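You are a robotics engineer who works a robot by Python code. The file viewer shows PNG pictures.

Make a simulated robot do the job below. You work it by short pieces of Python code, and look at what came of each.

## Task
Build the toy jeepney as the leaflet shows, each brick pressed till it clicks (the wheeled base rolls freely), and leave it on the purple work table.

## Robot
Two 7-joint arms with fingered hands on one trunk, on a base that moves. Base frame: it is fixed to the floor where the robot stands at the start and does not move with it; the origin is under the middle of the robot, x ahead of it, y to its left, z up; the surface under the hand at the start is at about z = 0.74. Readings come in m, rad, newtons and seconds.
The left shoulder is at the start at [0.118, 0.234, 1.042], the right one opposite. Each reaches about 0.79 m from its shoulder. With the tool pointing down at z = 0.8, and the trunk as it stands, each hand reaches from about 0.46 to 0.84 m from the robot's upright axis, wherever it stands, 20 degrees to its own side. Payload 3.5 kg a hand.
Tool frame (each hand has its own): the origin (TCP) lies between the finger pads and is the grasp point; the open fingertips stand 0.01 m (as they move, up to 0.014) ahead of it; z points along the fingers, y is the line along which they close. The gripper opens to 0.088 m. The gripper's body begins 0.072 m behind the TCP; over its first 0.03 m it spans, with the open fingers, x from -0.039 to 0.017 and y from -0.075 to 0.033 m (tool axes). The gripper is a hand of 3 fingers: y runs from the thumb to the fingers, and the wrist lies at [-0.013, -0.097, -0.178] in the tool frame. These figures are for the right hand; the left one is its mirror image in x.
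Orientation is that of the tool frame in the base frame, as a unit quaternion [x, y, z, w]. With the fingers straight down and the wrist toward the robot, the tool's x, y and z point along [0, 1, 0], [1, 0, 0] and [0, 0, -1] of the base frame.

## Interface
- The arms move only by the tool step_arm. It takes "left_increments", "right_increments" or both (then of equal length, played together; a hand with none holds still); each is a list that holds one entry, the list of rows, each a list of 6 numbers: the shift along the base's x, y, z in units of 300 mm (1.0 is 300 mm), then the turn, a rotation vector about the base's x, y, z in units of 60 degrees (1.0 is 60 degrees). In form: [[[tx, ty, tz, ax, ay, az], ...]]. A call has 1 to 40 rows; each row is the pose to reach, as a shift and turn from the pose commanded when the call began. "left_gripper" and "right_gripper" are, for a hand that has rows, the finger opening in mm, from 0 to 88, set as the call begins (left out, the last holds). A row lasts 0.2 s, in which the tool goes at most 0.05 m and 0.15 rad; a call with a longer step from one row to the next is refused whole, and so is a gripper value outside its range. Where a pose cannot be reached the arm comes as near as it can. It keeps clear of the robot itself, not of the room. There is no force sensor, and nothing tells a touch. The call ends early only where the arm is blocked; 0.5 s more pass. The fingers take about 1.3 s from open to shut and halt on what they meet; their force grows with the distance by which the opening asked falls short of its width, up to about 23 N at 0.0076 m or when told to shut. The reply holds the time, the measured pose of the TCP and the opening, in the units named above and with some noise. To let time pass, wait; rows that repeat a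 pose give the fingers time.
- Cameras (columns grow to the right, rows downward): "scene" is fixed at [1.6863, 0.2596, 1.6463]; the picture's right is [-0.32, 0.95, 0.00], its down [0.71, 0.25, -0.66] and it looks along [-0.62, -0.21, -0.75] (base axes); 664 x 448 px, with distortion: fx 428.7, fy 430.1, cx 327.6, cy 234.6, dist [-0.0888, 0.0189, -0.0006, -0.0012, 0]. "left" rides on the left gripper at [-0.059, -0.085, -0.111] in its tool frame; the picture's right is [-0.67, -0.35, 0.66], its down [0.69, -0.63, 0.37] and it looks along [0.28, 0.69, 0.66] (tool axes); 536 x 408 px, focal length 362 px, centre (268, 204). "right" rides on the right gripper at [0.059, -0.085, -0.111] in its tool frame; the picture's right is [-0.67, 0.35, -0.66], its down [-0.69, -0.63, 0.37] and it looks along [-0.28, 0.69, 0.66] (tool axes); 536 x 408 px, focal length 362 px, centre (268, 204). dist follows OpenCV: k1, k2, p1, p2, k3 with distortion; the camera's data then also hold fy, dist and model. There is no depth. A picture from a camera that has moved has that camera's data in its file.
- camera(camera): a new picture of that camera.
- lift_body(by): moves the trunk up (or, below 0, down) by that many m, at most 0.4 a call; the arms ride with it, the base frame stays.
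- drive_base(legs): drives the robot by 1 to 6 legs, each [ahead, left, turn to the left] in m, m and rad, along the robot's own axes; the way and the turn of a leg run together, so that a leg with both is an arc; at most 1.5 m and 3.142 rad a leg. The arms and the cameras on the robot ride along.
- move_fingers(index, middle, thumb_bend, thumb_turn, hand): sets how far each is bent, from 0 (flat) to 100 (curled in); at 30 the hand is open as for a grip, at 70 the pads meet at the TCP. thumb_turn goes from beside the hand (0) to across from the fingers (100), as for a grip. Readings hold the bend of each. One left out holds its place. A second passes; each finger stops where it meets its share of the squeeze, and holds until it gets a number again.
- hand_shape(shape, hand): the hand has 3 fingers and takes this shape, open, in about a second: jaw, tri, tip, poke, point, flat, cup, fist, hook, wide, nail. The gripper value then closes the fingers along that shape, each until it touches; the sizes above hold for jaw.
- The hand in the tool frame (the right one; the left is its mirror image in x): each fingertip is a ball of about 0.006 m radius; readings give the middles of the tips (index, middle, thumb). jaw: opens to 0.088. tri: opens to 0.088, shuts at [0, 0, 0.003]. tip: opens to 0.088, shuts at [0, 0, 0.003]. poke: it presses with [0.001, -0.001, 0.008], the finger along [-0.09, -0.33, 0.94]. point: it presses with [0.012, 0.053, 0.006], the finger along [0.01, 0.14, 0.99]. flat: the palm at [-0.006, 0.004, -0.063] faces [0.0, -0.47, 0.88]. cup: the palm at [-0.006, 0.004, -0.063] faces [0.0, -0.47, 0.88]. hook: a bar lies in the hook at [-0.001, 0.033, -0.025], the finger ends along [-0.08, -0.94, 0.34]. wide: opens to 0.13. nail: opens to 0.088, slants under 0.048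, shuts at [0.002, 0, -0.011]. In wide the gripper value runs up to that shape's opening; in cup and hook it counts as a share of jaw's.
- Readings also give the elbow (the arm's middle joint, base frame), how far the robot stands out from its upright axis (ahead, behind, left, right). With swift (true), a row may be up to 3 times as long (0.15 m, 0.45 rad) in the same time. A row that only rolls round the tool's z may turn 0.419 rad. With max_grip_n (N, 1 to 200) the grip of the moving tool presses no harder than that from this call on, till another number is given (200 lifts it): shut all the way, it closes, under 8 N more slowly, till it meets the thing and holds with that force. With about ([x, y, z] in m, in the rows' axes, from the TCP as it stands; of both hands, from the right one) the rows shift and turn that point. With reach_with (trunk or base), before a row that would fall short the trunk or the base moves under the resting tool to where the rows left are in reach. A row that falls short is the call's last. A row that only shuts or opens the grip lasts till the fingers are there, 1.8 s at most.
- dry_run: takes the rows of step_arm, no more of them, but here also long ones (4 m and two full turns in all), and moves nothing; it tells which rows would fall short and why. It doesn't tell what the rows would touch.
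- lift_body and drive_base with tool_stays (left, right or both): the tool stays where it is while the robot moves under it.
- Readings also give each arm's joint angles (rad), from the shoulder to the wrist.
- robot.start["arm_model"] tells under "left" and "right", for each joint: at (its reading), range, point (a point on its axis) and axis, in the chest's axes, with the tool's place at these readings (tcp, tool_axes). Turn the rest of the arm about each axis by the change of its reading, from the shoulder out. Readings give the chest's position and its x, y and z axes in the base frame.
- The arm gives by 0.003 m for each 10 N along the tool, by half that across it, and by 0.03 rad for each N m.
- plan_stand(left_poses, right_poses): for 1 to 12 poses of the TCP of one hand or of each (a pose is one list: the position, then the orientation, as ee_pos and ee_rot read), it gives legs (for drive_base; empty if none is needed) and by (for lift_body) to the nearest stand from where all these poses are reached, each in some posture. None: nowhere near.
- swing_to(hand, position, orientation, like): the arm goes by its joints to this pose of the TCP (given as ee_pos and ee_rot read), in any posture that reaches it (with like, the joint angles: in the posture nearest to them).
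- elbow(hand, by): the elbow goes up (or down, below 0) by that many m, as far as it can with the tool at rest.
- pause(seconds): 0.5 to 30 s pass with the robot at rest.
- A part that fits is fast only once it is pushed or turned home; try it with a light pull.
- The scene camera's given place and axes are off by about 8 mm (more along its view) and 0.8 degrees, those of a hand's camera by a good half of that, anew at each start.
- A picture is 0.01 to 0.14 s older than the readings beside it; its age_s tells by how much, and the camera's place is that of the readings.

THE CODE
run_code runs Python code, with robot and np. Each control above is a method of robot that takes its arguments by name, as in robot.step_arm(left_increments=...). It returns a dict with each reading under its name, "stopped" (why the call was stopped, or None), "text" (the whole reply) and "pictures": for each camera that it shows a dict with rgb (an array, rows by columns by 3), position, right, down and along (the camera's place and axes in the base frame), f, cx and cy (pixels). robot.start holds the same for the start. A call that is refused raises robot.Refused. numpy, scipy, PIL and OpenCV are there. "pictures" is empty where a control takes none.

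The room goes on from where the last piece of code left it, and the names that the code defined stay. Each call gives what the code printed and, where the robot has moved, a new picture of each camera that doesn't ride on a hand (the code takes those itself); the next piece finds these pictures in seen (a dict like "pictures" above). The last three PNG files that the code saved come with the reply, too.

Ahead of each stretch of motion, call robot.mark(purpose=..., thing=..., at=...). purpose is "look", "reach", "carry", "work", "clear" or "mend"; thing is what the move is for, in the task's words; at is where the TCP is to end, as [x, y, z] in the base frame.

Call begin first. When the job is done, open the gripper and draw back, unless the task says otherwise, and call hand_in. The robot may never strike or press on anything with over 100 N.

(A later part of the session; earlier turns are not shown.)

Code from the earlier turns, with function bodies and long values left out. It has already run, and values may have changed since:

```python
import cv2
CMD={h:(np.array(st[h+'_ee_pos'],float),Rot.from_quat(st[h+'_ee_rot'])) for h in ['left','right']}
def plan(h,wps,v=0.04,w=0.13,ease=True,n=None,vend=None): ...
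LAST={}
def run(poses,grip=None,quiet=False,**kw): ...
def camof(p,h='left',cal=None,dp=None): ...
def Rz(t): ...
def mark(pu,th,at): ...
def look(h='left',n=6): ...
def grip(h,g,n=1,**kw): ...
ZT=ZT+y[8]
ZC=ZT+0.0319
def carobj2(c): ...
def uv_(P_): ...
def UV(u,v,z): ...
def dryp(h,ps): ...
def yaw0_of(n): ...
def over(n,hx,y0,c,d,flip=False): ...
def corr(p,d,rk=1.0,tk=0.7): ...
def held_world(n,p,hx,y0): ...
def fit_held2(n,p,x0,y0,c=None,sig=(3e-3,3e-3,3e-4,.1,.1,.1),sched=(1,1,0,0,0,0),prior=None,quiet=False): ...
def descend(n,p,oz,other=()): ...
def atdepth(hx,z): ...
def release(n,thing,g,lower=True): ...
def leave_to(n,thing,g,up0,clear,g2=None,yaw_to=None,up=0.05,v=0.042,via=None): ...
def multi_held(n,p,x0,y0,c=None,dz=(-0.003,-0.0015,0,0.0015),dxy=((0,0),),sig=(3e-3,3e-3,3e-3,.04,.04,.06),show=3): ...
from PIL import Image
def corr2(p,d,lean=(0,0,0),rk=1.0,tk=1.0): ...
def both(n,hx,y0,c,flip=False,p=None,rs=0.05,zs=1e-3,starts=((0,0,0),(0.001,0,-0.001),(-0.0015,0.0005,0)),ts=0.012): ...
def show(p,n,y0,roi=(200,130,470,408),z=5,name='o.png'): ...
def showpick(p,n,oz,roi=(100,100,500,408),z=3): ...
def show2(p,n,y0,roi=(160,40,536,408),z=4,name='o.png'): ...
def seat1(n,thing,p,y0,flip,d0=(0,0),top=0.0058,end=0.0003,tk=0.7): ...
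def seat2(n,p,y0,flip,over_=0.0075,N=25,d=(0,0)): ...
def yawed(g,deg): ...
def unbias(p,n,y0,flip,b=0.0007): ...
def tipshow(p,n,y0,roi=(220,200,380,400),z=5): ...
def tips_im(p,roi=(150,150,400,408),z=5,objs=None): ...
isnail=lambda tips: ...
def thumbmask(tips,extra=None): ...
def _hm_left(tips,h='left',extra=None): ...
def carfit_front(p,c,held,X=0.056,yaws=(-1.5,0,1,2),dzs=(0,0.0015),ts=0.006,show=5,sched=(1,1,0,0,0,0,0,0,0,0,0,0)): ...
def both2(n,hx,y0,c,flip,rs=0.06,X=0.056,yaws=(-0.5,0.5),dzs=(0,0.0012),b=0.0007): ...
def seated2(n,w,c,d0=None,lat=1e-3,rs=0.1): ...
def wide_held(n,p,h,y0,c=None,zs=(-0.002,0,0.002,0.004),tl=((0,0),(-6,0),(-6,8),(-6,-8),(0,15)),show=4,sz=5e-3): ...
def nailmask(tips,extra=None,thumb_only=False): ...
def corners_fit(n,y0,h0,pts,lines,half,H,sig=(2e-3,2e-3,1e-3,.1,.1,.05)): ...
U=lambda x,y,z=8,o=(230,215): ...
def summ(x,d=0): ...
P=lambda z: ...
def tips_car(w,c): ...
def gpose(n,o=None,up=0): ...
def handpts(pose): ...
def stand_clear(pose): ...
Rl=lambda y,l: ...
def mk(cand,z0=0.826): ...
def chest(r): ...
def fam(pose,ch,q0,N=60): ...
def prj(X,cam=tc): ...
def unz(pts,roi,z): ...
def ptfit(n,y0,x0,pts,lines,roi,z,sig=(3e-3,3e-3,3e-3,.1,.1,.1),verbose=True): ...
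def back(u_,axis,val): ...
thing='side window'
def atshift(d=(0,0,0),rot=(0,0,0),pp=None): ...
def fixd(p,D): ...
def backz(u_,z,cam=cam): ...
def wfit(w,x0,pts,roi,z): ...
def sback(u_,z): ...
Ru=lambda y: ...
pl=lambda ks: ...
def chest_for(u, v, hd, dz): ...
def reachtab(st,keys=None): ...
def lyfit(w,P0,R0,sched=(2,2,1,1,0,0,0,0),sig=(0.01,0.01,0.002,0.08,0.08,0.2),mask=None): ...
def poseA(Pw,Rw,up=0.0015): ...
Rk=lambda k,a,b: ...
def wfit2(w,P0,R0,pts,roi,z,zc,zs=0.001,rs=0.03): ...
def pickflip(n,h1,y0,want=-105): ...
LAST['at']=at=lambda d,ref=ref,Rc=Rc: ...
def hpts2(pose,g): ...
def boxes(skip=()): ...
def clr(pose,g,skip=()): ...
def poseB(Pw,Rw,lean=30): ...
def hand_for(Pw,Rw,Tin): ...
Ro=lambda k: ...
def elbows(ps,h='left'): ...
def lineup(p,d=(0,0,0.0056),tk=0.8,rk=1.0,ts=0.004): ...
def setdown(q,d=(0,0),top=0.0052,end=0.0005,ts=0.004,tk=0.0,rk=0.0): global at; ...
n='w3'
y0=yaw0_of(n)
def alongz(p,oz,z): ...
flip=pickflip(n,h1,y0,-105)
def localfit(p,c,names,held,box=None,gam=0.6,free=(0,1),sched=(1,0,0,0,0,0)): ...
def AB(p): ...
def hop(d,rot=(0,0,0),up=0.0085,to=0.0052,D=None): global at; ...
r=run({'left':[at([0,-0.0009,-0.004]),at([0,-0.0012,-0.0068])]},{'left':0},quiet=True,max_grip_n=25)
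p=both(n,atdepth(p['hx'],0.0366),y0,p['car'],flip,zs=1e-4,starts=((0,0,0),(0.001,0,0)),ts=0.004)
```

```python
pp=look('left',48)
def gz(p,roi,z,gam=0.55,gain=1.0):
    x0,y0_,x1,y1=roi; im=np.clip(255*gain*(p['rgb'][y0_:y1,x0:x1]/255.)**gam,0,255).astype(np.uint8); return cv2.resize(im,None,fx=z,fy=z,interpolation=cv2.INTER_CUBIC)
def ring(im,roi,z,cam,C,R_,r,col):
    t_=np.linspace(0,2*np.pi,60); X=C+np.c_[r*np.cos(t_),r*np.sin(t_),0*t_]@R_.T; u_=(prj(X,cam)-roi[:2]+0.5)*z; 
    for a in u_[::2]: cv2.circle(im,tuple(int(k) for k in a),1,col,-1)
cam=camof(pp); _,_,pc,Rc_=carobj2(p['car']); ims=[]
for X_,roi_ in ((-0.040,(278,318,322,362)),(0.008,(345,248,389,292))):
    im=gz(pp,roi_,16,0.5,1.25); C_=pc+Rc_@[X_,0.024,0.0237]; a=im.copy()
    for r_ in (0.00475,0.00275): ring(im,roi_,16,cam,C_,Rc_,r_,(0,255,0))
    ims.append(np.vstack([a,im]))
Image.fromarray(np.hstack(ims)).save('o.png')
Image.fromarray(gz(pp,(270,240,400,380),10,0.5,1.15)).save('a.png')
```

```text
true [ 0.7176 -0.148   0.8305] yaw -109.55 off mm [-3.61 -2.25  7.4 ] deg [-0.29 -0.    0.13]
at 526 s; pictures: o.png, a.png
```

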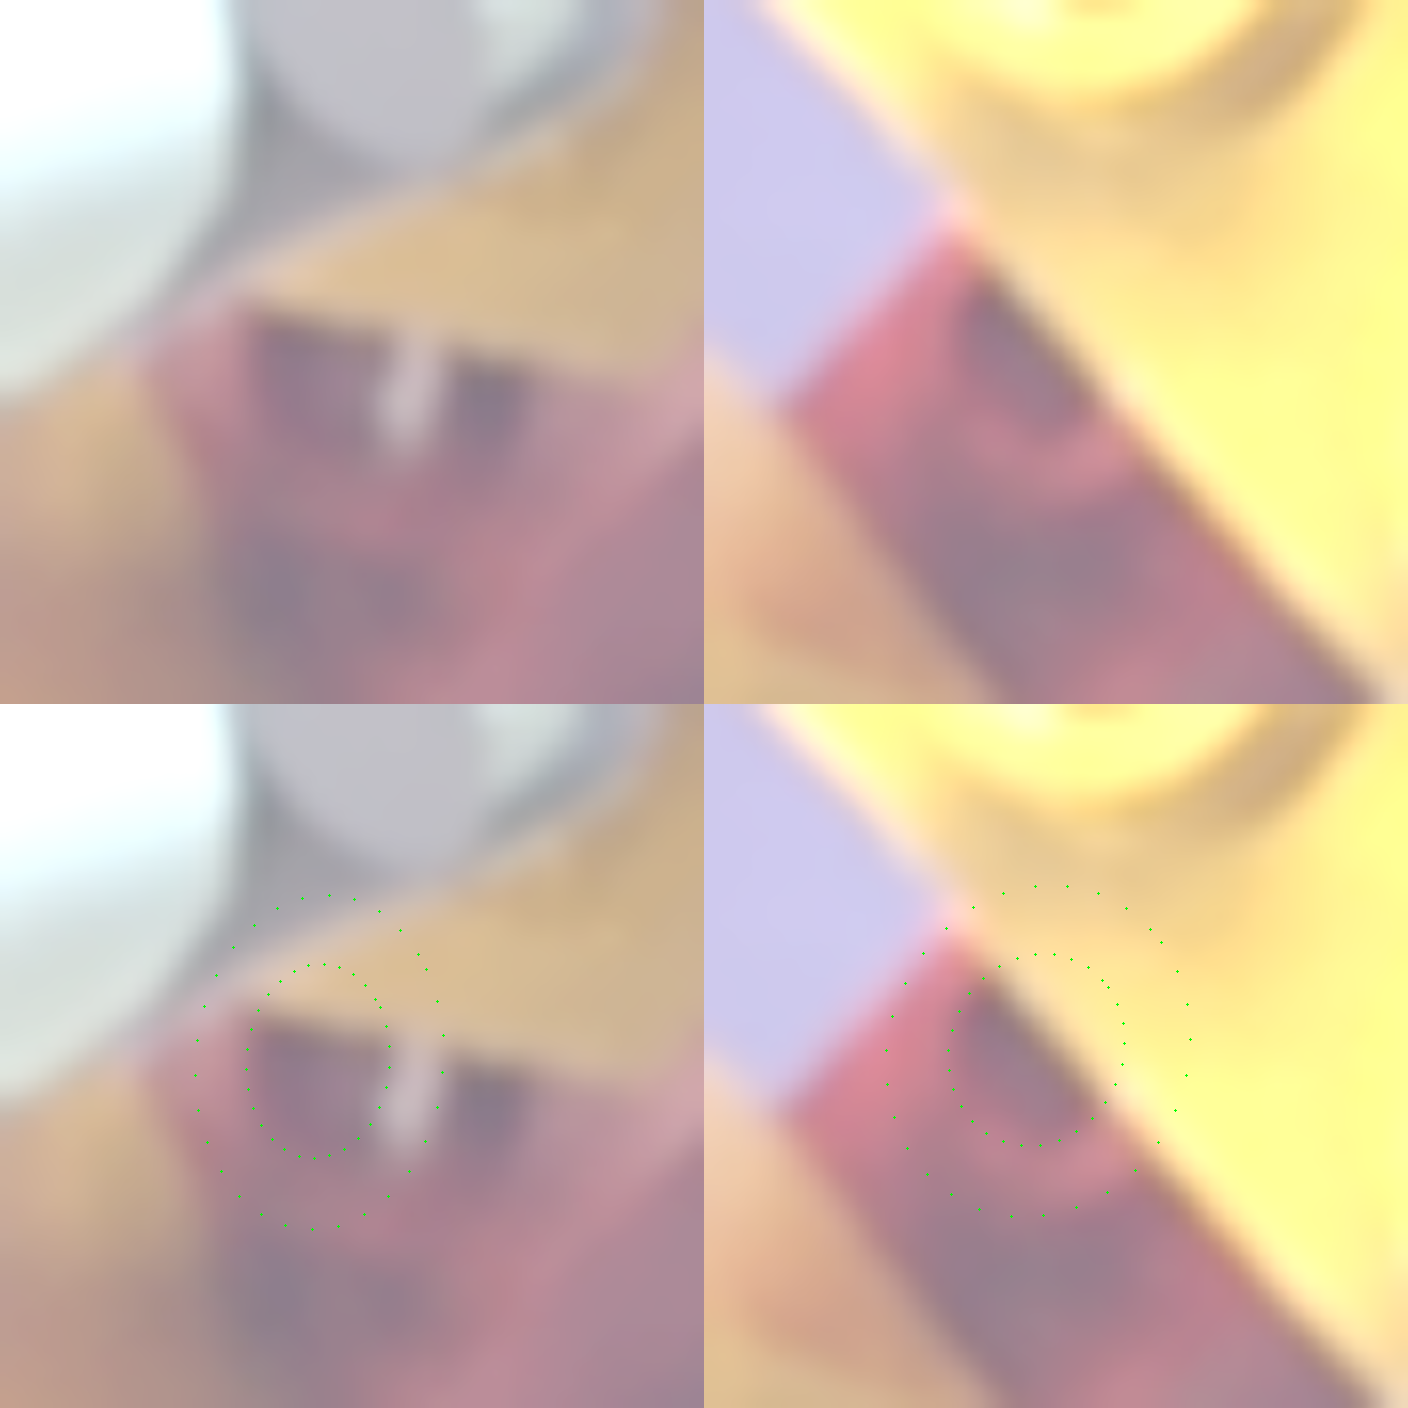

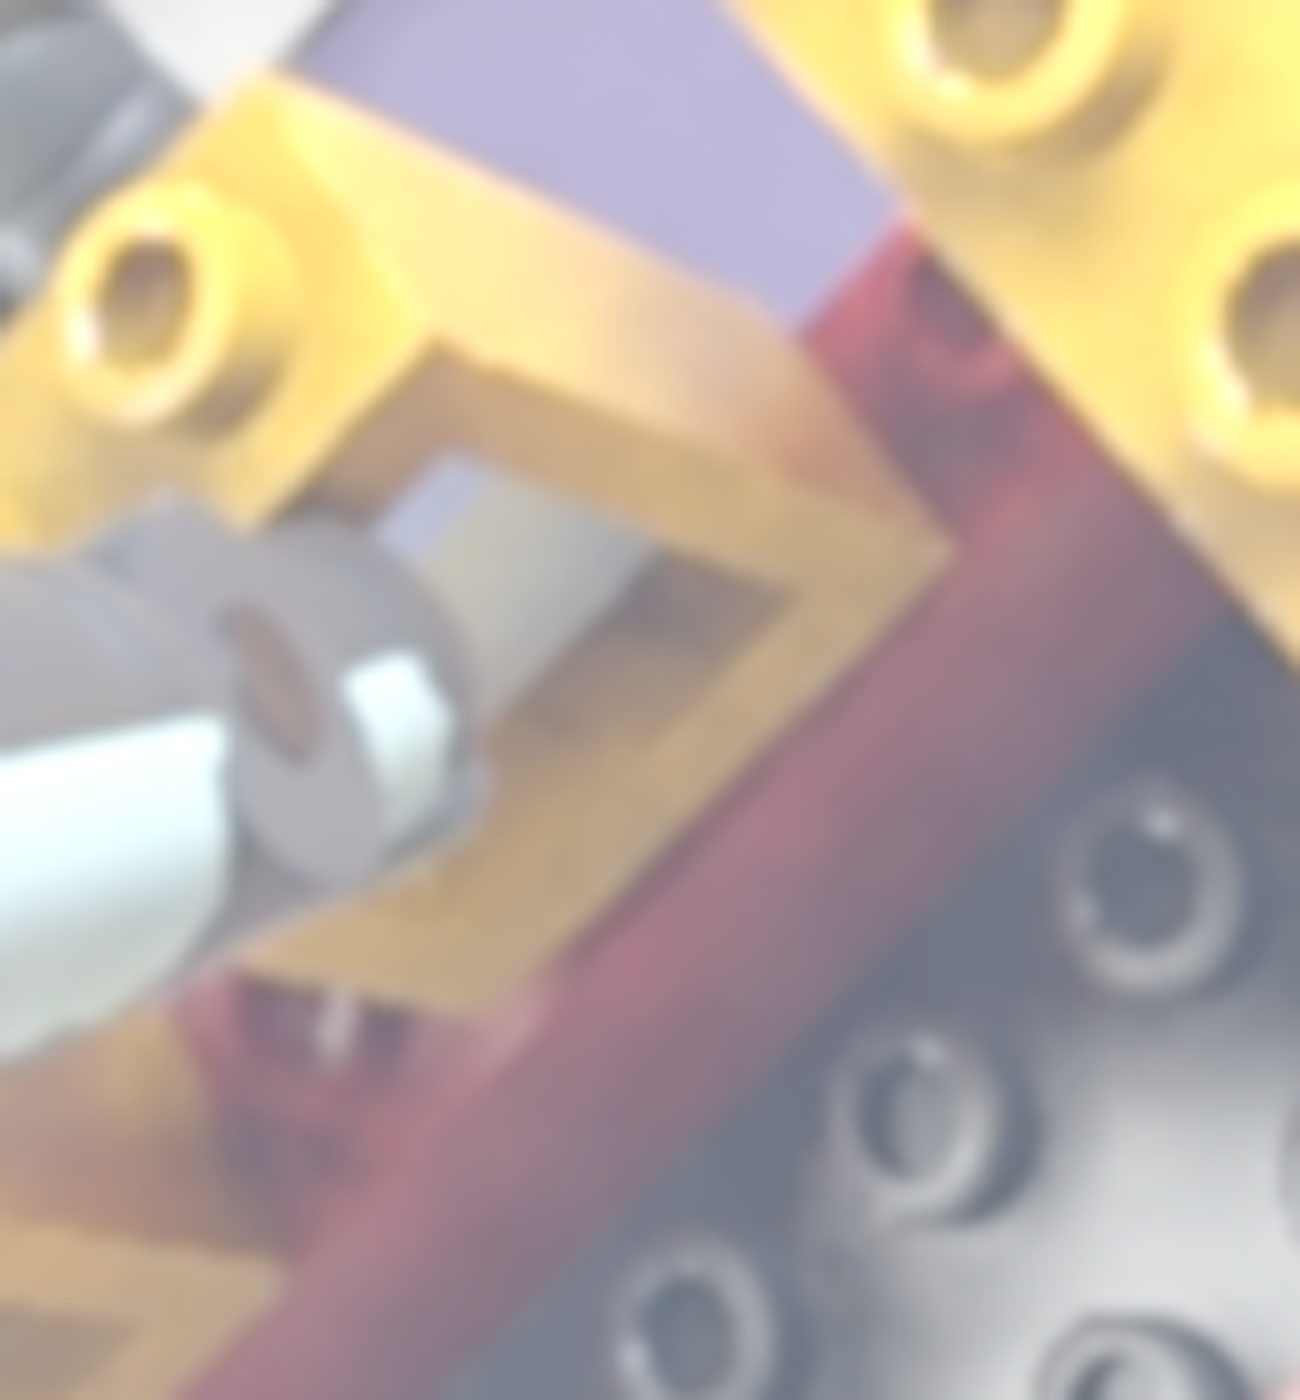

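```python
def oncar(u_,roi,z,Z,cam=cam,c=None):
    c=p['car'] if c is None else c; _,_,pc,Rc_=carobj2(c); u_=unz(u_,roi,z); d=Rc_.T@(cam[1].T@np.array([(u_[0]-cam[3])/cam[2],(u_[1]-cam[4])/cam[2],1])); O=Rc_.T@(cam[0]-pc); return ((O+d*(Z-O[2])/d[2])*1e3).round(2)[:2]
R9=(270,240,400,380)
for Z in (3.2,4.2):
    print('Z',Z,[tuple(map(float,oncar(u_,R9,10,0.0192+Z/1e3))) for u_ in [(962,548),(492,1014),(750,762),(600,912),(802,338),(880,440)]])
print('w2',[tuple(map(float,oncar(u_,R9,10,0.0192))) for u_ in [(292,1272),(165,1398),(178,1025),(225,1150)]])
print('red far edge',[tuple(map(float,oncar(u_,R9,10,0.0192))) for u_ in [(805,328),(900,218)]])
print('red near edge',[tuple(map(float,oncar(u_,R9,10,0.0192))) for u_ in [(560,1005),(470,1105),(1075,490)]])
print('red bottom edge',[tuple(map(float,oncar(u_,R9,10,0.0))) for u_ in [(1222,622),(900,935),(620,1222)]])
```

```text
Z 3.2 [(0.38, 16.01), (-31.18, 16.44), (-13.61, 16.07), (-23.81, 16.16), (0.81, 29.03), (0.61, 22.51)]
Z 4.2 [(0.65, 15.48), (-30.7, 15.9), (-13.25, 15.54), (-23.38, 15.63), (1.07, 28.41), (0.87, 21.94)]
w2 [(-48.92, 16.21), (-58.48, 16.3), (-48.1, 29.81), (-49.06, 23.15)]
red far edge [(0.39, 31.27), (7.43, 31.63)]
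red near edge [(-29.48, 16.04), (-36.17, 15.74), (5.25, 15.82)]
red bottom edge [(2.11, 15.76), (-20.59, 15.94), (-41.89, 15.57)]
at 526 s; pictures: none, as the robot has not moved
```

```python
at=atshift((-0.0007,0.0002,0))
r=run({'left':[at([0.0007,-0.0008,-0.002]),at([0.0005,-0.0004,0.003]),at([0,-0.0002,0.007]),at([0,-0.0002,0.0052]),at([0,-0.0002,0.0036])]},{'left':0},quiet=True,max_grip_n=18)
p=both(n,atdepth(p['hx'],0.0368),y0,p['car'],flip,zs=1e-4,starts=((0,0,0),(0.001,0,0)),ts=0.004); AB(p); print(p['tips'],r['left_grip_width'])
```

```text
true [ 0.7186 -0.1485  0.8332] yaw -109.61 off mm [-3.02 -1.45 -0.29] deg [-0.19  0.21  0.06]
  car [ 710.   -121.41  771.89] [166.41   0.03  -0.14] rms 24.8
  car [ 709.99 -121.42  771.89] [166.41   0.03  -0.14] rms 24.8
held w3 [ 0.5  -1.79 36.83] deg [ 1.4 -0.4 -3.6] sd [0.14 0.14 0.1 ] [0.2 0.2 0.4] rms 22.0
off seat (car axes) mm [-0.12 -0.75  5.32] deg [-0.4  1.1 -2.4]
A 2.17 B -2.25 | at38.2 x 1.03 y -1.09 | hand-car 61.32
[[-0.0045, 0.0098, 0.003], [0.0081, 0.0085, 0.0027], [-0.0003, -0.0126, 0.002]] 0.0103
at 527 s; pictures: scene
```

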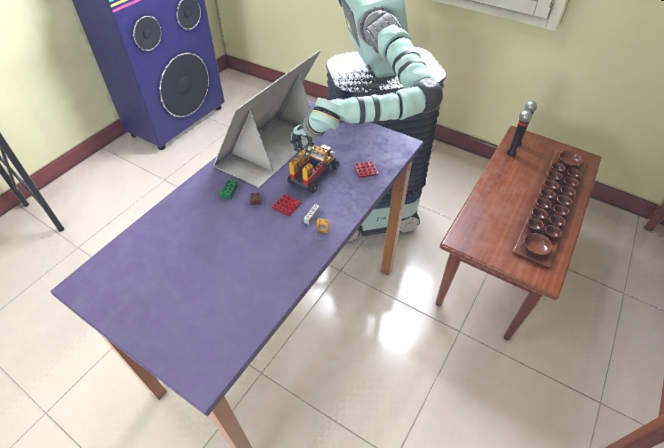

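```python
at=atshift((0,0.0003,0),(0,0,2.0))
r=run({'left':[at([0,-0.0002,0.0048]),at([0,-0.0002,0.0034])]},quiet=True)
p=both(n,atdepth(p['hx'],0.0375),y0,p['car'],flip,zs=1e-4,starts=((0,0,0),(0.001,0,0)),ts=0.004); AB(p)
```

```text
true [ 0.7196 -0.1478  0.8328] yaw -107.83 off mm [-1.97 -0.39 -0.51] deg [ 0.   -0.19 -0.16]
  car [ 710.72 -121.31  771.22] [166.36   0.07  -0.11] rms 24.3
  car [ 710.72 -121.31  771.22] [166.36   0.07  -0.11] rms 24.3
held w3 [ 0.59 -1.44 37.52] deg [ 1.7 -0.4 -4.1] sd [0.14 0.14 0.1 ] [0.3 0.2 0.4] rms 21.6
off seat (car axes) mm [-0.55 -1.26  4.88] deg [-1.   1.4 -0.1]
A 1.43 B -2.50 | at38.2 x 0.86 y -1.09 | hand-car 61.58
at 528 s; pictures: scene
```

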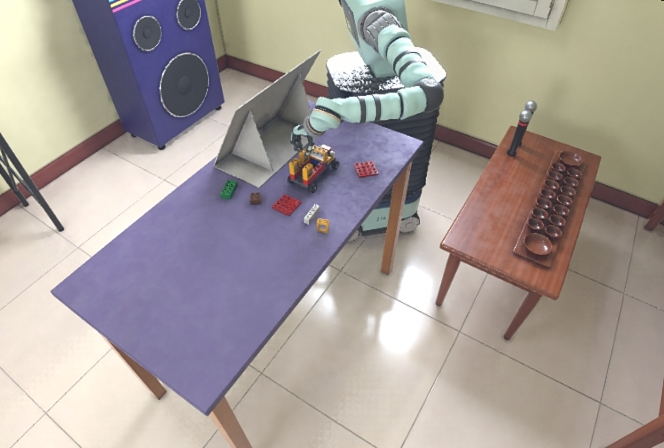

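```python
at=atshift((0,0.0006,0))
r=run({'left':[at([0,-0.0002,0.0034]),at([0,-0.0002,0.002]),at([0,-0.0002,0.0])]},quiet=True)
p=both(n,atdepth(p['hx'],0.0372),y0,p['car'],flip,zs=1e-4,starts=((0,0,0),(0.001,0,0)),ts=0.004); AB(p)
```

```text
true [ 0.7188 -0.1491  0.8307] yaw -107.87 off mm [-2.62 -1.1   0.83] deg [ 0.07 -0.13 -0.2 ]
  car [ 709.52 -121.6   771.11] [166.32   0.02  -0.27] rms 24.2
  car [ 709.52 -121.6   771.11] [166.33   0.02  -0.27] rms 24.2
held w3 [ 0.23 -1.18 37.22] deg [ 1.5 -1.2 -4.2] sd [0.14 0.15 0.1 ] [0.2 0.2 0.4] rms 20.2
off seat (car axes) mm [-0.71 -0.22  3.3 ] deg [-1.   0.7  0.1]
A 1.59 B -2.03 | at38.2 x 0.62 y -0.68 | hand-car 59.63
at 529 s; pictures: scene
```

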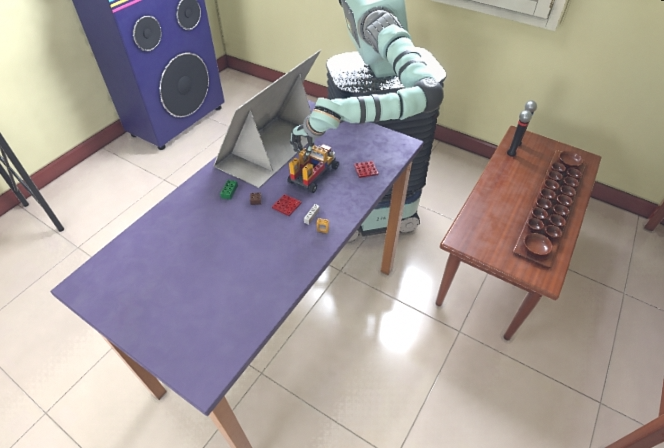

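```python
r=run({'left':[at([0,-0.0003,-0.0025]),at([0,-0.0005,-0.005]),at([0,-0.0006,-0.007])]},quiet=True)
p=both(n,atdepth(p['hx'],0.0366),y0,p['car'],flip,zs=1e-4,starts=((0,0,0),(0.001,0,0)),ts=0.004); AB(p)
o,objs=seated2(n,p,p['car'],lat=2e-4,rs=0.05); Image.fromarray(gz(p,(270,240,400,380),8,0.7,1.1)).save('a.png')
```

```text
true [ 0.7186 -0.1487  0.8254] yaw -107.96 off mm [-2.94 -1.1   2.52] deg [-0.01 -0.2  -0.29]
  car [ 709.16 -120.32  771.52] [166.28   0.01  -0.24] rms 24.0
  car [ 709.17 -120.31  771.53] [166.29  -0.    -0.23] rms 24.0
held w3 [ 0.31 -0.43 36.58] deg [ 1.3 -1.6 -5.7] sd [0.15 0.18 0.1 ] [0.3 0.2 0.3] rms 19.4
off seat (car axes) mm [-1.17  1.39 -1.79] deg [-0.6  0.3  1.5]
A 0.40 B -0.45 | at38.2 x 0.94 y 0.42 | hand-car 53.91
car [ 709.16 -120.3   771.52] [166.29  -0.    -0.24] w3 [-0.13 -0.06  0.68] [-0.3 -0.1  1.3] rms 23.8
at 530 s; pictures: scene, a.png
```

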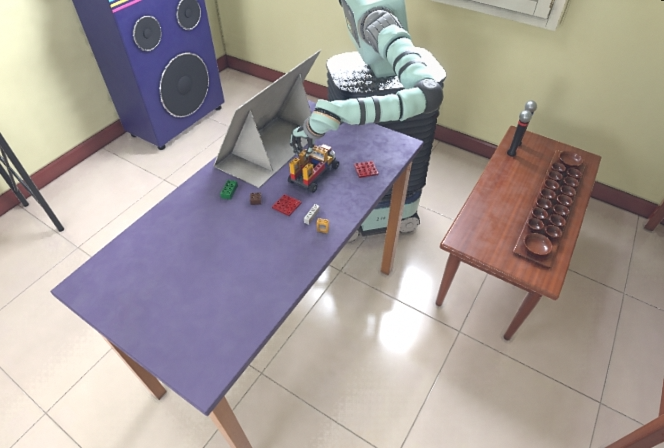

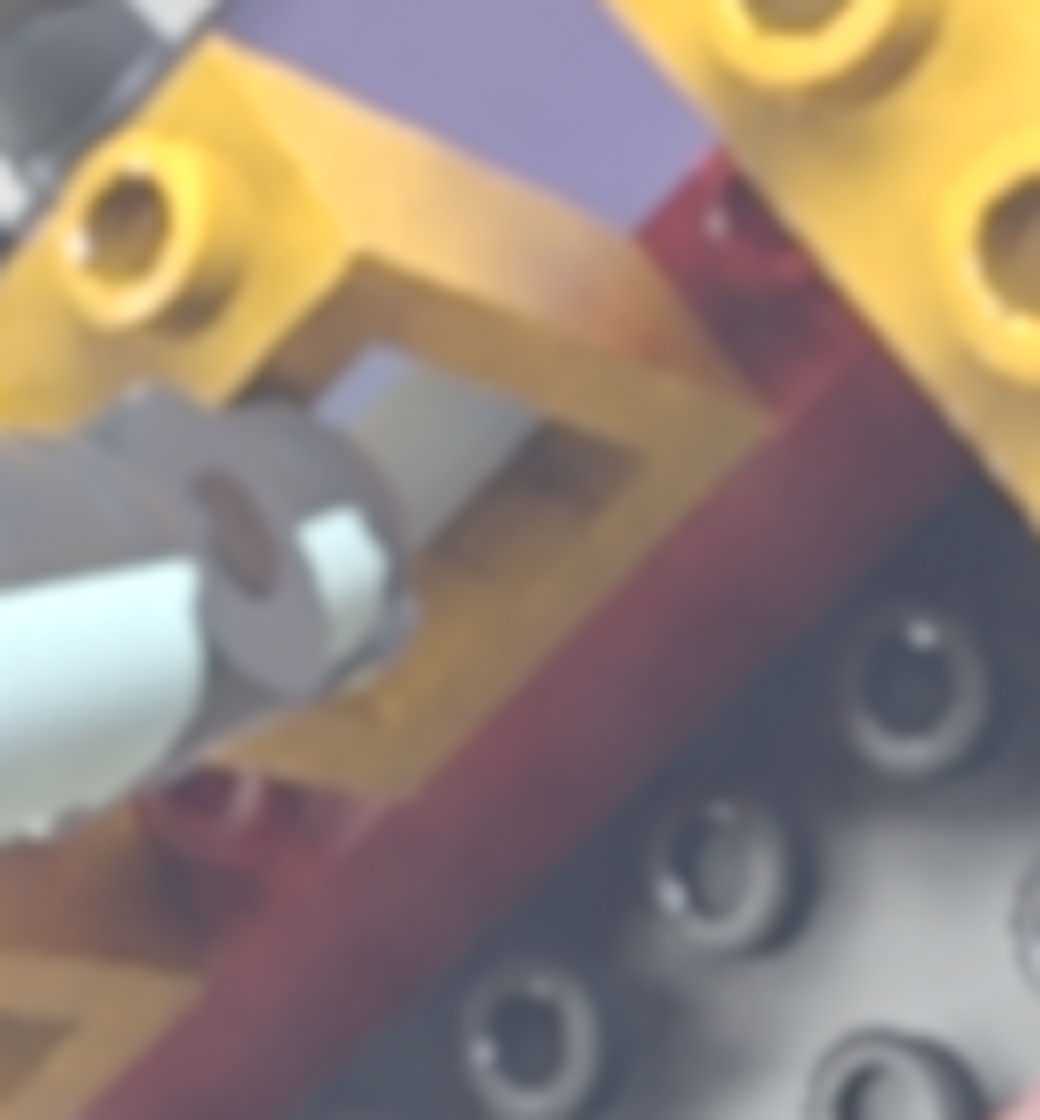

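```python
CAR=p['car'][:4].copy(); CAR[2]=ZC
LAST['rest']=at([0,0,-0.0035]); release(n,thing,28)
n='w4'; y0=yaw0_of(n); OFF=np.array([-0.0015,-0.0005,-0.001])
p,o,oz,v=leave_to(n,'side window',29,0.024,0.858,g2=31,up=0.03); print(LAST['r']['left_elbow']); showpick(p,n,oz,roi=(0,0,536,408),z=2)
```

```text
17 every row is in reach
[-0.59, 1.751, 0.3, 1.417, 1.428, -0.895, 1.508] None 0.0292 536.4
true [ 0.9258 -0.0176  0.8084] yaw 6.33 off mm [-1.73 -1.46 -1.17] deg [ 0.02  0.14 -0.01]
w4 moved mm [ 0.9 -0. ] yaw 96.9 rms 17.0 | free z -1.86 +- 0.38 rms 17.0
[0.6133, 0.1393, 1.1108]
at 536 s; pictures: scene, o.png
```

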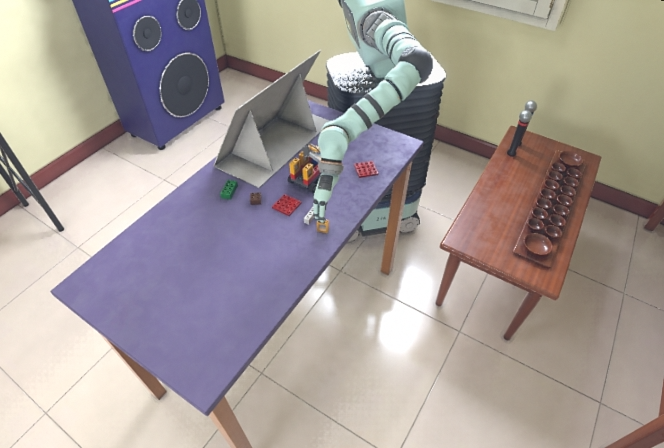

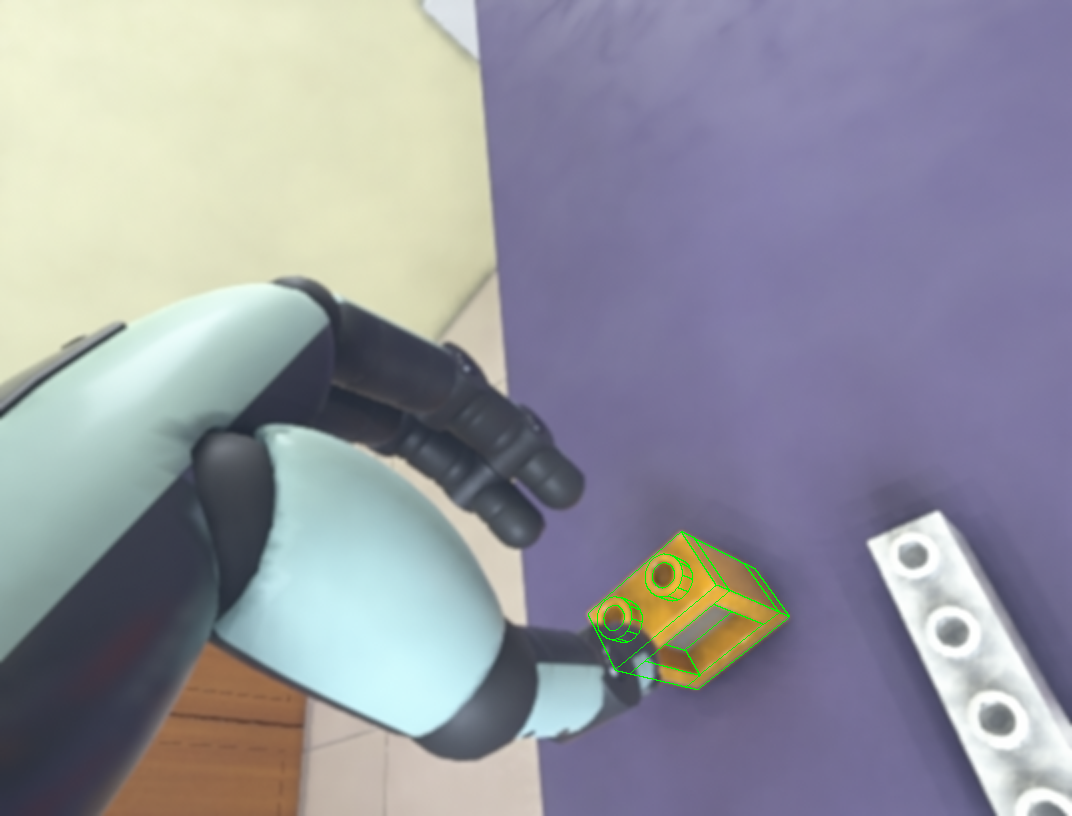

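```python
om=alongz(p,oz,ZT-0.0002)
p,hx,oz,v=descend(n,p,om,other=('white',))
if abs(hx[1])<0.003 and 0.0385<hx[2]<0.0416:
    r=grip('left',0,max_grip_n=18)
    p=look('left',12); h1,v=multi_held(n,p,hx+[0,-0.0015,0,0,0,0],y0,dz=(-0.001,0,0.001))
    tips_im(p,roi=(200,180,440,408),z=4,objs=[held_world(n,p,h1,y0)])
```

```text
true [ 0.9258 -0.018   0.7801] yaw 6.82 off mm [-2.5  -2.4   0.53] deg [ 0.11  0.28 -0.16]
w4 moved mm [-0.7  0.7] yaw 97.3 rms 15.7 | free z -0.58 +- 0.42 rms 15.8
in hand [ 2.69  1.09 41.09] [-0.2 -0.1 -0.3] reading z 40.5 cmd z 40.0
white moved mm [-0.3  0.1] yaw -8.8 rms 22.2 | free z 1.28 +- 0.19 rms 21.6
w 0.0116 tips [[-4.8, 11.1, 2.9], [8.4, 10.0, 3.0], [-0.2, -12.5, 2.0]] t 538.7
true [ 0.9257 -0.0179  0.7803] yaw 6.82 off mm [-2.58 -2.32  0.67] deg [ 0.05  0.28 -0.16]
  rms 17.9 [ 2.81 -0.54 41.57] [ 1.1 -0.8 -5.1]
  rms 17.9 [ 2.67 -0.69 41.15] [ 0.9 -0.8 -5.1]
  rms 17.9 [ 2.63 -0.74 40.95] [ 0.7 -0.8 -5.1]
at 539 s; pictures: scene, o.png
```

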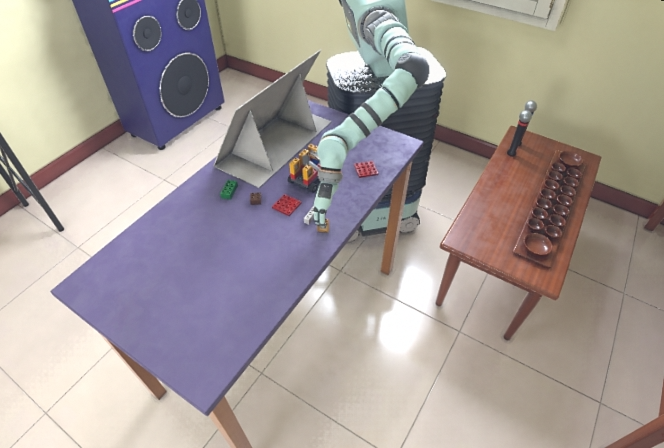

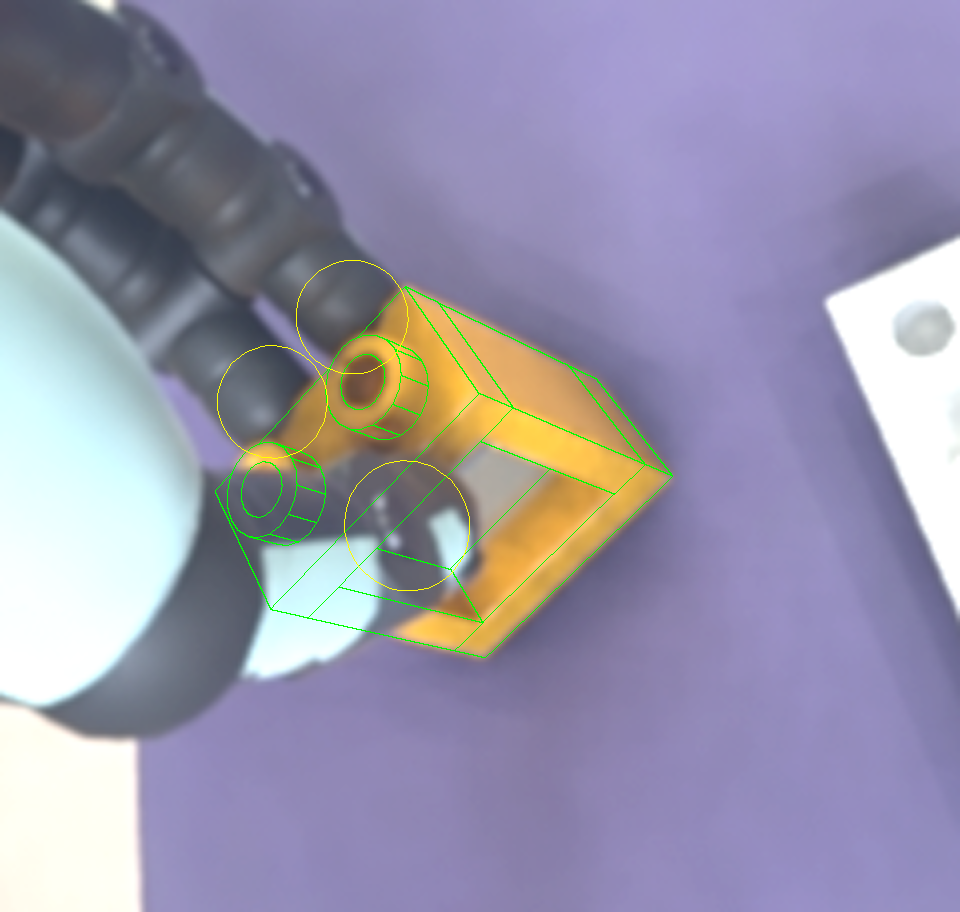

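```python
h1=atdepth(h1,0.0393); flip=pickflip(n,h1,y0,-105); OFF=np.array([-0.0025,-0.0012,0.0])
c0=CMD['left']; g=over(n,h1,y0,CAR,(0,0,0.009),flip); g=(g[0]-OFF,g[1])
Lw=[(c0[0]+[0,0,0.025],None),(UV(0.85,0.185,0.835),Rk(0.3,c0[1],g[1])),(UV(0.775,0.15,0.872),Rk(0.7,c0[1],g[1])),(np.r_[g[0][:2],0.884]+UV(0.002,0.012,0),g[1]),(g[0]+[0,0,0.02],g[1]),g]
ps=plan('left',Lw,v=0.04,w=0.145); print(len(ps),dryp('left',ps),[tuple(map(float,uv_(q_[0]).round(3))) for q_ in ps])
mark('carry',thing,g[0]); r=run({'left':ps[:4]})
p=look('left',10); h2,v=fit_held2(n,p,h1,y0,None,sig=(2e-3,2e-3,1e-4,.05,.05,.08),sched=(2,1,1,0,0,0,0)); print(p['tips'])
```

```text
17 every row is in reach [(0.904, 0.211, 0.8), (0.9, 0.209, 0.815), (0.887, 0.203, 0.823), (0.87, 0.195, 0.828), (0.854, 0.187, 0.833), (0.84, 0.18, 0.84), (0.826, 0.174, 0.848), (0.812, 0.169, 0.856), (0.798, 0.162, 0.862), (0.785, 0.156, 0.868), (0.772, 0.148, 0.873), (0.76, 0.137, 0.877), (0.75, 0.123, 0.881), (0.74, 0.108, 0.883), (0.734, 0.09, 0.882), (0.733, 0.082, 0.853), (0.733, 0.082, 0.839)]
left at [ 0.8882 -0.0245  0.8278] err mm [-3.1 -1.  -0.2] deg [ 0.32 -0.23 -0.24] w 0.0099 rows 4 t 540.0
true [ 0.8908 -0.0251  0.8276] yaw -17.41 off mm [-0.42 -1.64 -0.47] deg [ 0.17 -0.24 -0.16]
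held w4 [ 1.24 -1.15 39.36] deg [ 0.7 -1.9 -7.9] sd [0.11 0.09 0.1 ] [0.3 0.3 0.4] rms 21.3
[[-0.0031, 0.011, 0.0027], [0.0091, 0.0099, 0.0024], [-0.0012, -0.0116, 0.0022]]
at 540 s; pictures: scene
```

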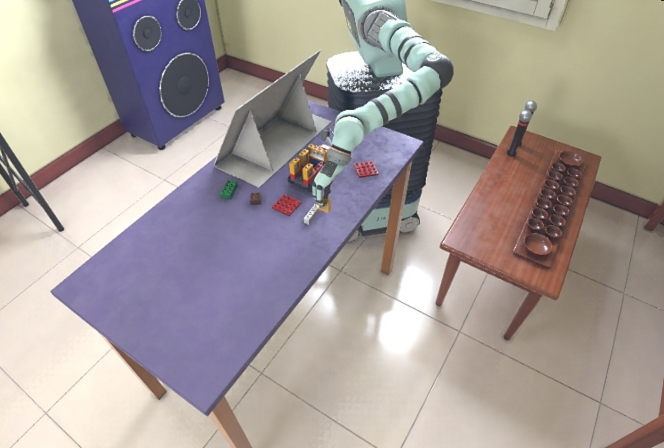

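```python
h1=h2; g=over(n,h1,y0,CAR,(-0.0004,0,0.0085),flip); g=(g[0]-OFF,g[1]); c0=CMD['left']
Lw=[(UV(0.785,0.155,0.866),Rk(0.6,c0[1],g[1])),(np.r_[g[0][:2],0.882]+UV(0.002,0.012,0),g[1]),(g[0]+[0,0,0.016],g[1]),g]
ps=plan('left',Lw,v=0.04,w=0.145); print(len(ps),dryp('left',ps))
r=run({'left':ps}); print(r['left_elbow'])
p=both(n,h1,y0,CAR,flip,zs=1e-4,ts=0.004); AB(p); show2(p,n,y0,roi=(200,130,500,408),z=4)
```

```text
14 every row is in reach
left at [ 0.7277 -0.0987  0.839 ] err mm [-2.9  0.7  0.5] deg [-0.06  0.2  -0.25] w 0.0107 rows 14 t 543.3
[0.574, 0.2029, 1.0302]
true [ 0.7269 -0.1001  0.8378] yaw -111.67 off mm [-3.7  -0.64 -0.69] deg [ 0.03  0.25 -0.01]
  car [ 708.36 -120.35  771.82] [166.44  -0.16  -0.21] rms 19.8
  car [ 708.37 -120.38  771.77] [166.42  -0.16  -0.24] rms 19.8
  car [ 708.38 -120.42  771.77] [166.42  -0.13  -0.23] rms 19.8
held w4 [ 2.44 -1.65 39.38] deg [ 0.5  0.3 -6.9] sd [0.13 0.11 0.1 ] [0.2 0.2 0.4] rms 23.4
off seat (car axes) mm [-0.93 -0.81  7.51] deg [ 0.5  2.2 -1.2]
A 3.32 B -3.93 | at38.2 x 1.97 y -2.25 | hand-car 66.02
at 543 s; pictures: scene, o.png
```

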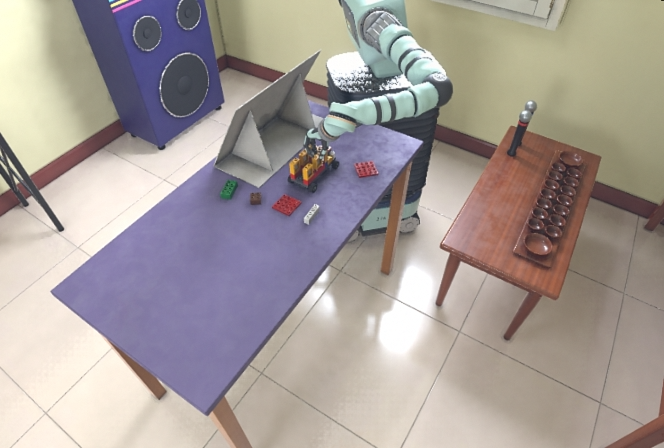

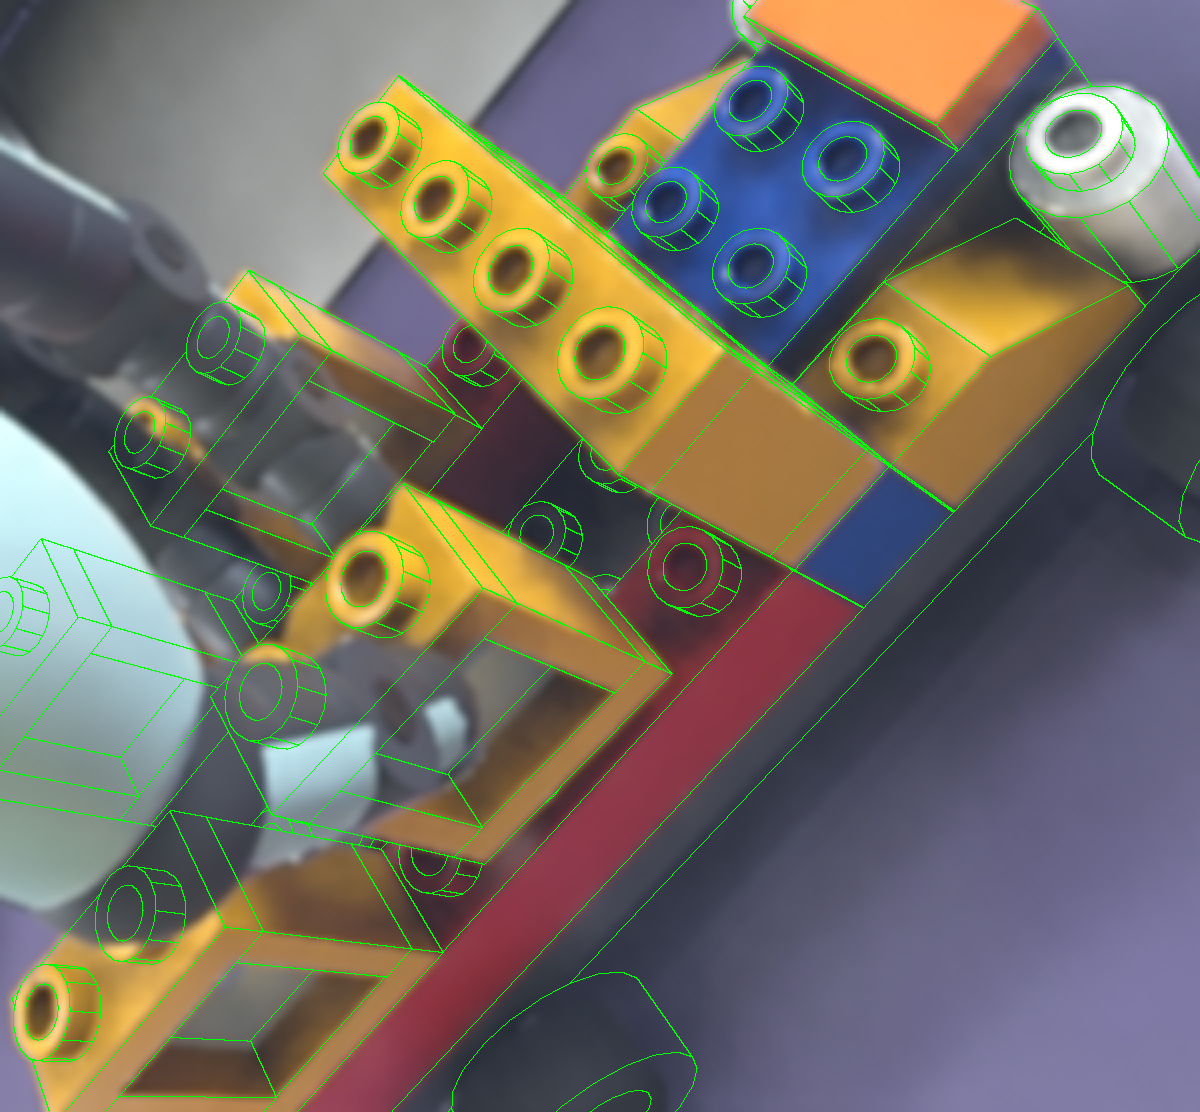

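```python
CAR=p['car'][:4].copy(); q=fixd(p,0.0396)
ref=corr(q,[-0.0005,0.0,0],tk=0.7); Rc=Rz(q['car'][3]); LAST['at']=at=lambda d,ref=ref,Rc=Rc:(ref[0]+Rc@np.array(d),ref[1])
mark('carry',thing,at([0,0,0.005])[0]); r=run({'left':[at([0,0,0.0078]),at([0,0,0.0064]),at([0,0,0.0051])]},quiet=True)
p=both(n,q['hx'],y0,p['car'],flip,zs=1e-4,starts=((0,0,0),(0.001,0,0)),ts=0.004); AB(p)
```

```text
unbiased off seat (car axes) mm [-1.01 -0.68  7.29] deg [ 0.5  2.2 -1.2]
true [ 0.7298 -0.1014  0.8367] yaw -110.65 off mm [-1.13 -0.8   0.27] deg [ 0.05  0.1  -0.17]
  car [ 710.5  -119.86  771.84] [166.37  -0.19  -0.27] rms 19.9
  car [ 710.52 -119.88  771.82] [166.38  -0.19  -0.26] rms 19.9
held w4 [ 2.54 -1.52 39.61] deg [ 0.6  0.3 -6.7] sd [0.12 0.1  0.1 ] [0.2 0.2 0.4] rms 22.7
off seat (car axes) mm [-1.13  0.48  6.04] deg [ 0.1  0.9 -0.3]
A 3.80 B -3.54 | at38.2 x 1.98 y -2.23 | hand-car 64.85
at 544 s; pictures: scene
```

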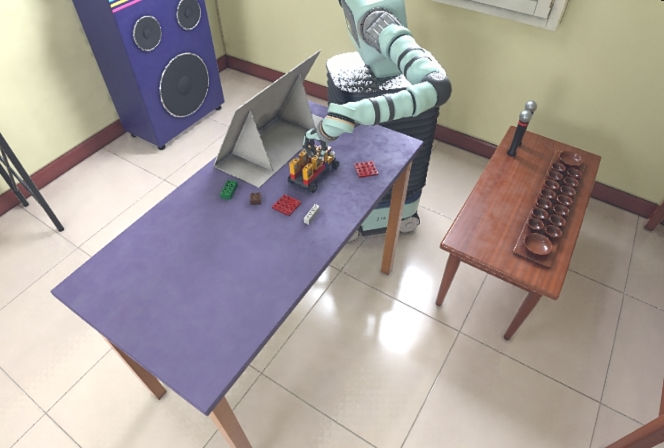

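```python
at=atshift((0.0005,-0.0007,0))
r=run({'left':[at([0,0,0.0048]),at([0,0,0.0036])]},quiet=True)
p=both(n,p['hx'],y0,p['car'],flip,zs=1e-4,starts=((0,0,0),(0.001,0,0)),ts=0.004); AB(p)
```

```text
true [ 0.7281 -0.1024  0.8353] yaw -110.59 off mm [-2.53 -2.68  0.44] deg [-0.06  0.16 -0.11]
  car [ 709.37 -121.21  771.76] [166.43  -0.13  -0.31] rms 20.7
  car [ 709.4  -121.24  771.73] [166.44  -0.13  -0.28] rms 20.8
held w4 [ 2.5  -1.54 39.62] deg [ 0.6  0.3 -6.9] sd [0.14 0.11 0.1 ] [0.2 0.2 0.4] rms 22.9
off seat (car axes) mm [-0.45  0.46  4.81] deg [ 0.1  0.9 -0.1]
A 3.11 B -2.37 | at38.2 x 1.94 y -2.25 | hand-car 63.59
at 545 s; pictures: scene
```

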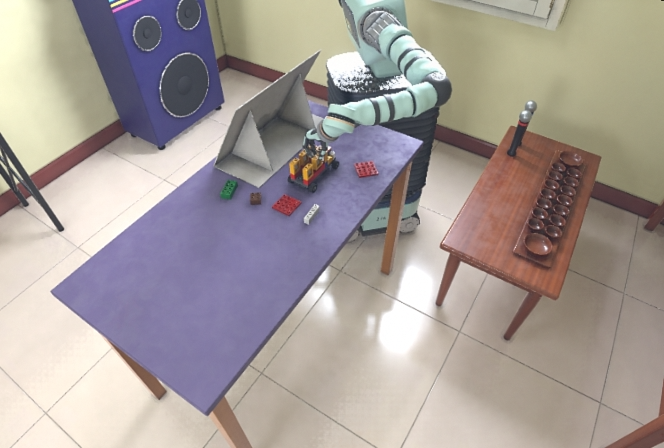

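```python
held=(n,p['hx'],y0)
for names in (['w1'],['redb'],['w3'],['screen']): localfit(p,p['car'],names,held)
at=atshift((0,-0.0006,0))
r=run({'left':[at([0,0,0.0036]),at([0,0,0.0022]),at([0,0,0.0005])]},quiet=True)
p=both(n,atdepth(p['hx'],0.0393),y0,p['car'],flip,zs=1e-4,starts=((0,0,0),(0.001,0,0)),ts=0.004); AB(p)
```

```text
['w1'] [-0.09  0.08] sd [0.07 0.05] rms 13.6 px 5198
['redb'] [0.37 0.02] sd [0.16 0.04] rms 7.9 px 5126
['w3'] [-0.25  0.42] sd [0.1  0.25] rms 16.2 px 1769
['screen'] [-0.08 -0.04] sd [0.03 0.05] rms 15.4 px 7844
true [ 0.7266 -0.0994  0.8336] yaw -110.54 off mm [-4.13 -0.26  1.77] deg [-0.02  0.13 -0.06]
  car [ 708.13 -119.4   771.98] [166.43  -0.14  -0.26] rms 19.9
  car [ 708.13 -119.4   771.97] [166.42  -0.15  -0.27] rms 19.9
held w4 [ 3.09 -0.6  39.31] deg [-1.6  0.5 -6.2] sd [0.15 0.12 0.1 ] [0.2 0.3 0.4] rms 23.7
off seat (car axes) mm [-0.46  0.32  3.13] deg [ 2.2  0.9 -0.7]
A 2.04 B -1.71 | at38.2 x 2.65 y -1.17 | hand-car 61.61
at 546 s; pictures: scene
```

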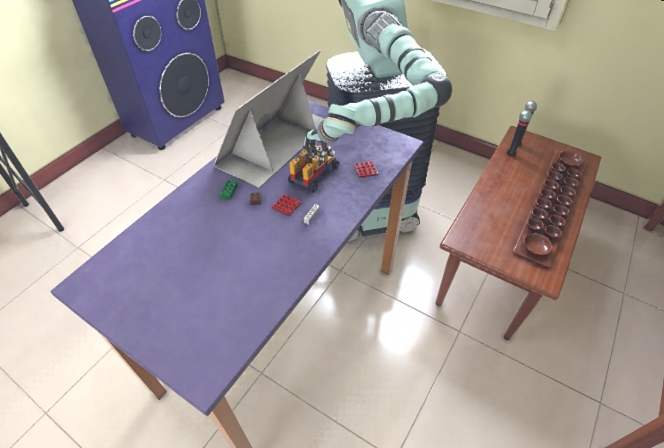

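```python
r=run({'left':[at([0,0.0003,-0.002]),at([0,0.0005,-0.0045])]},quiet=True)
p=both(n,atdepth(p['hx'],0.0383),y0,p['car'],flip,zs=1e-4,starts=((0,0,0),(0.001,0,0)),ts=0.004); AB(p); Image.fromarray(gz(p,(260,240,400,400),7,0.7,1.1)).save('a.png')
```

```text
true [ 0.7263 -0.1022  0.8298] yaw -110.51 off mm [-4.3  -2.52  3.01] deg [-0.1   0.15 -0.03]
  car [ 707.78 -121.29  771.91] [166.4   -0.12  -0.34] rms 20.4
  car [ 707.78 -121.31  771.91] [166.41  -0.11  -0.32] rms 20.4
held w4 [ 2.43 -1.61 38.34] deg [-0.7 -0.2 -6.8] sd [0.16 0.15 0.1 ] [0.3 0.3 0.4] rms 23.3
off seat (car axes) mm [-0.16  0.1   0.41] deg [ 1.4  0.3 -0.1]
A 0.33 B -0.32 | at38.2 x 2.37 y -1.68 | hand-car 57.91
at 547 s; pictures: scene, a.png
```

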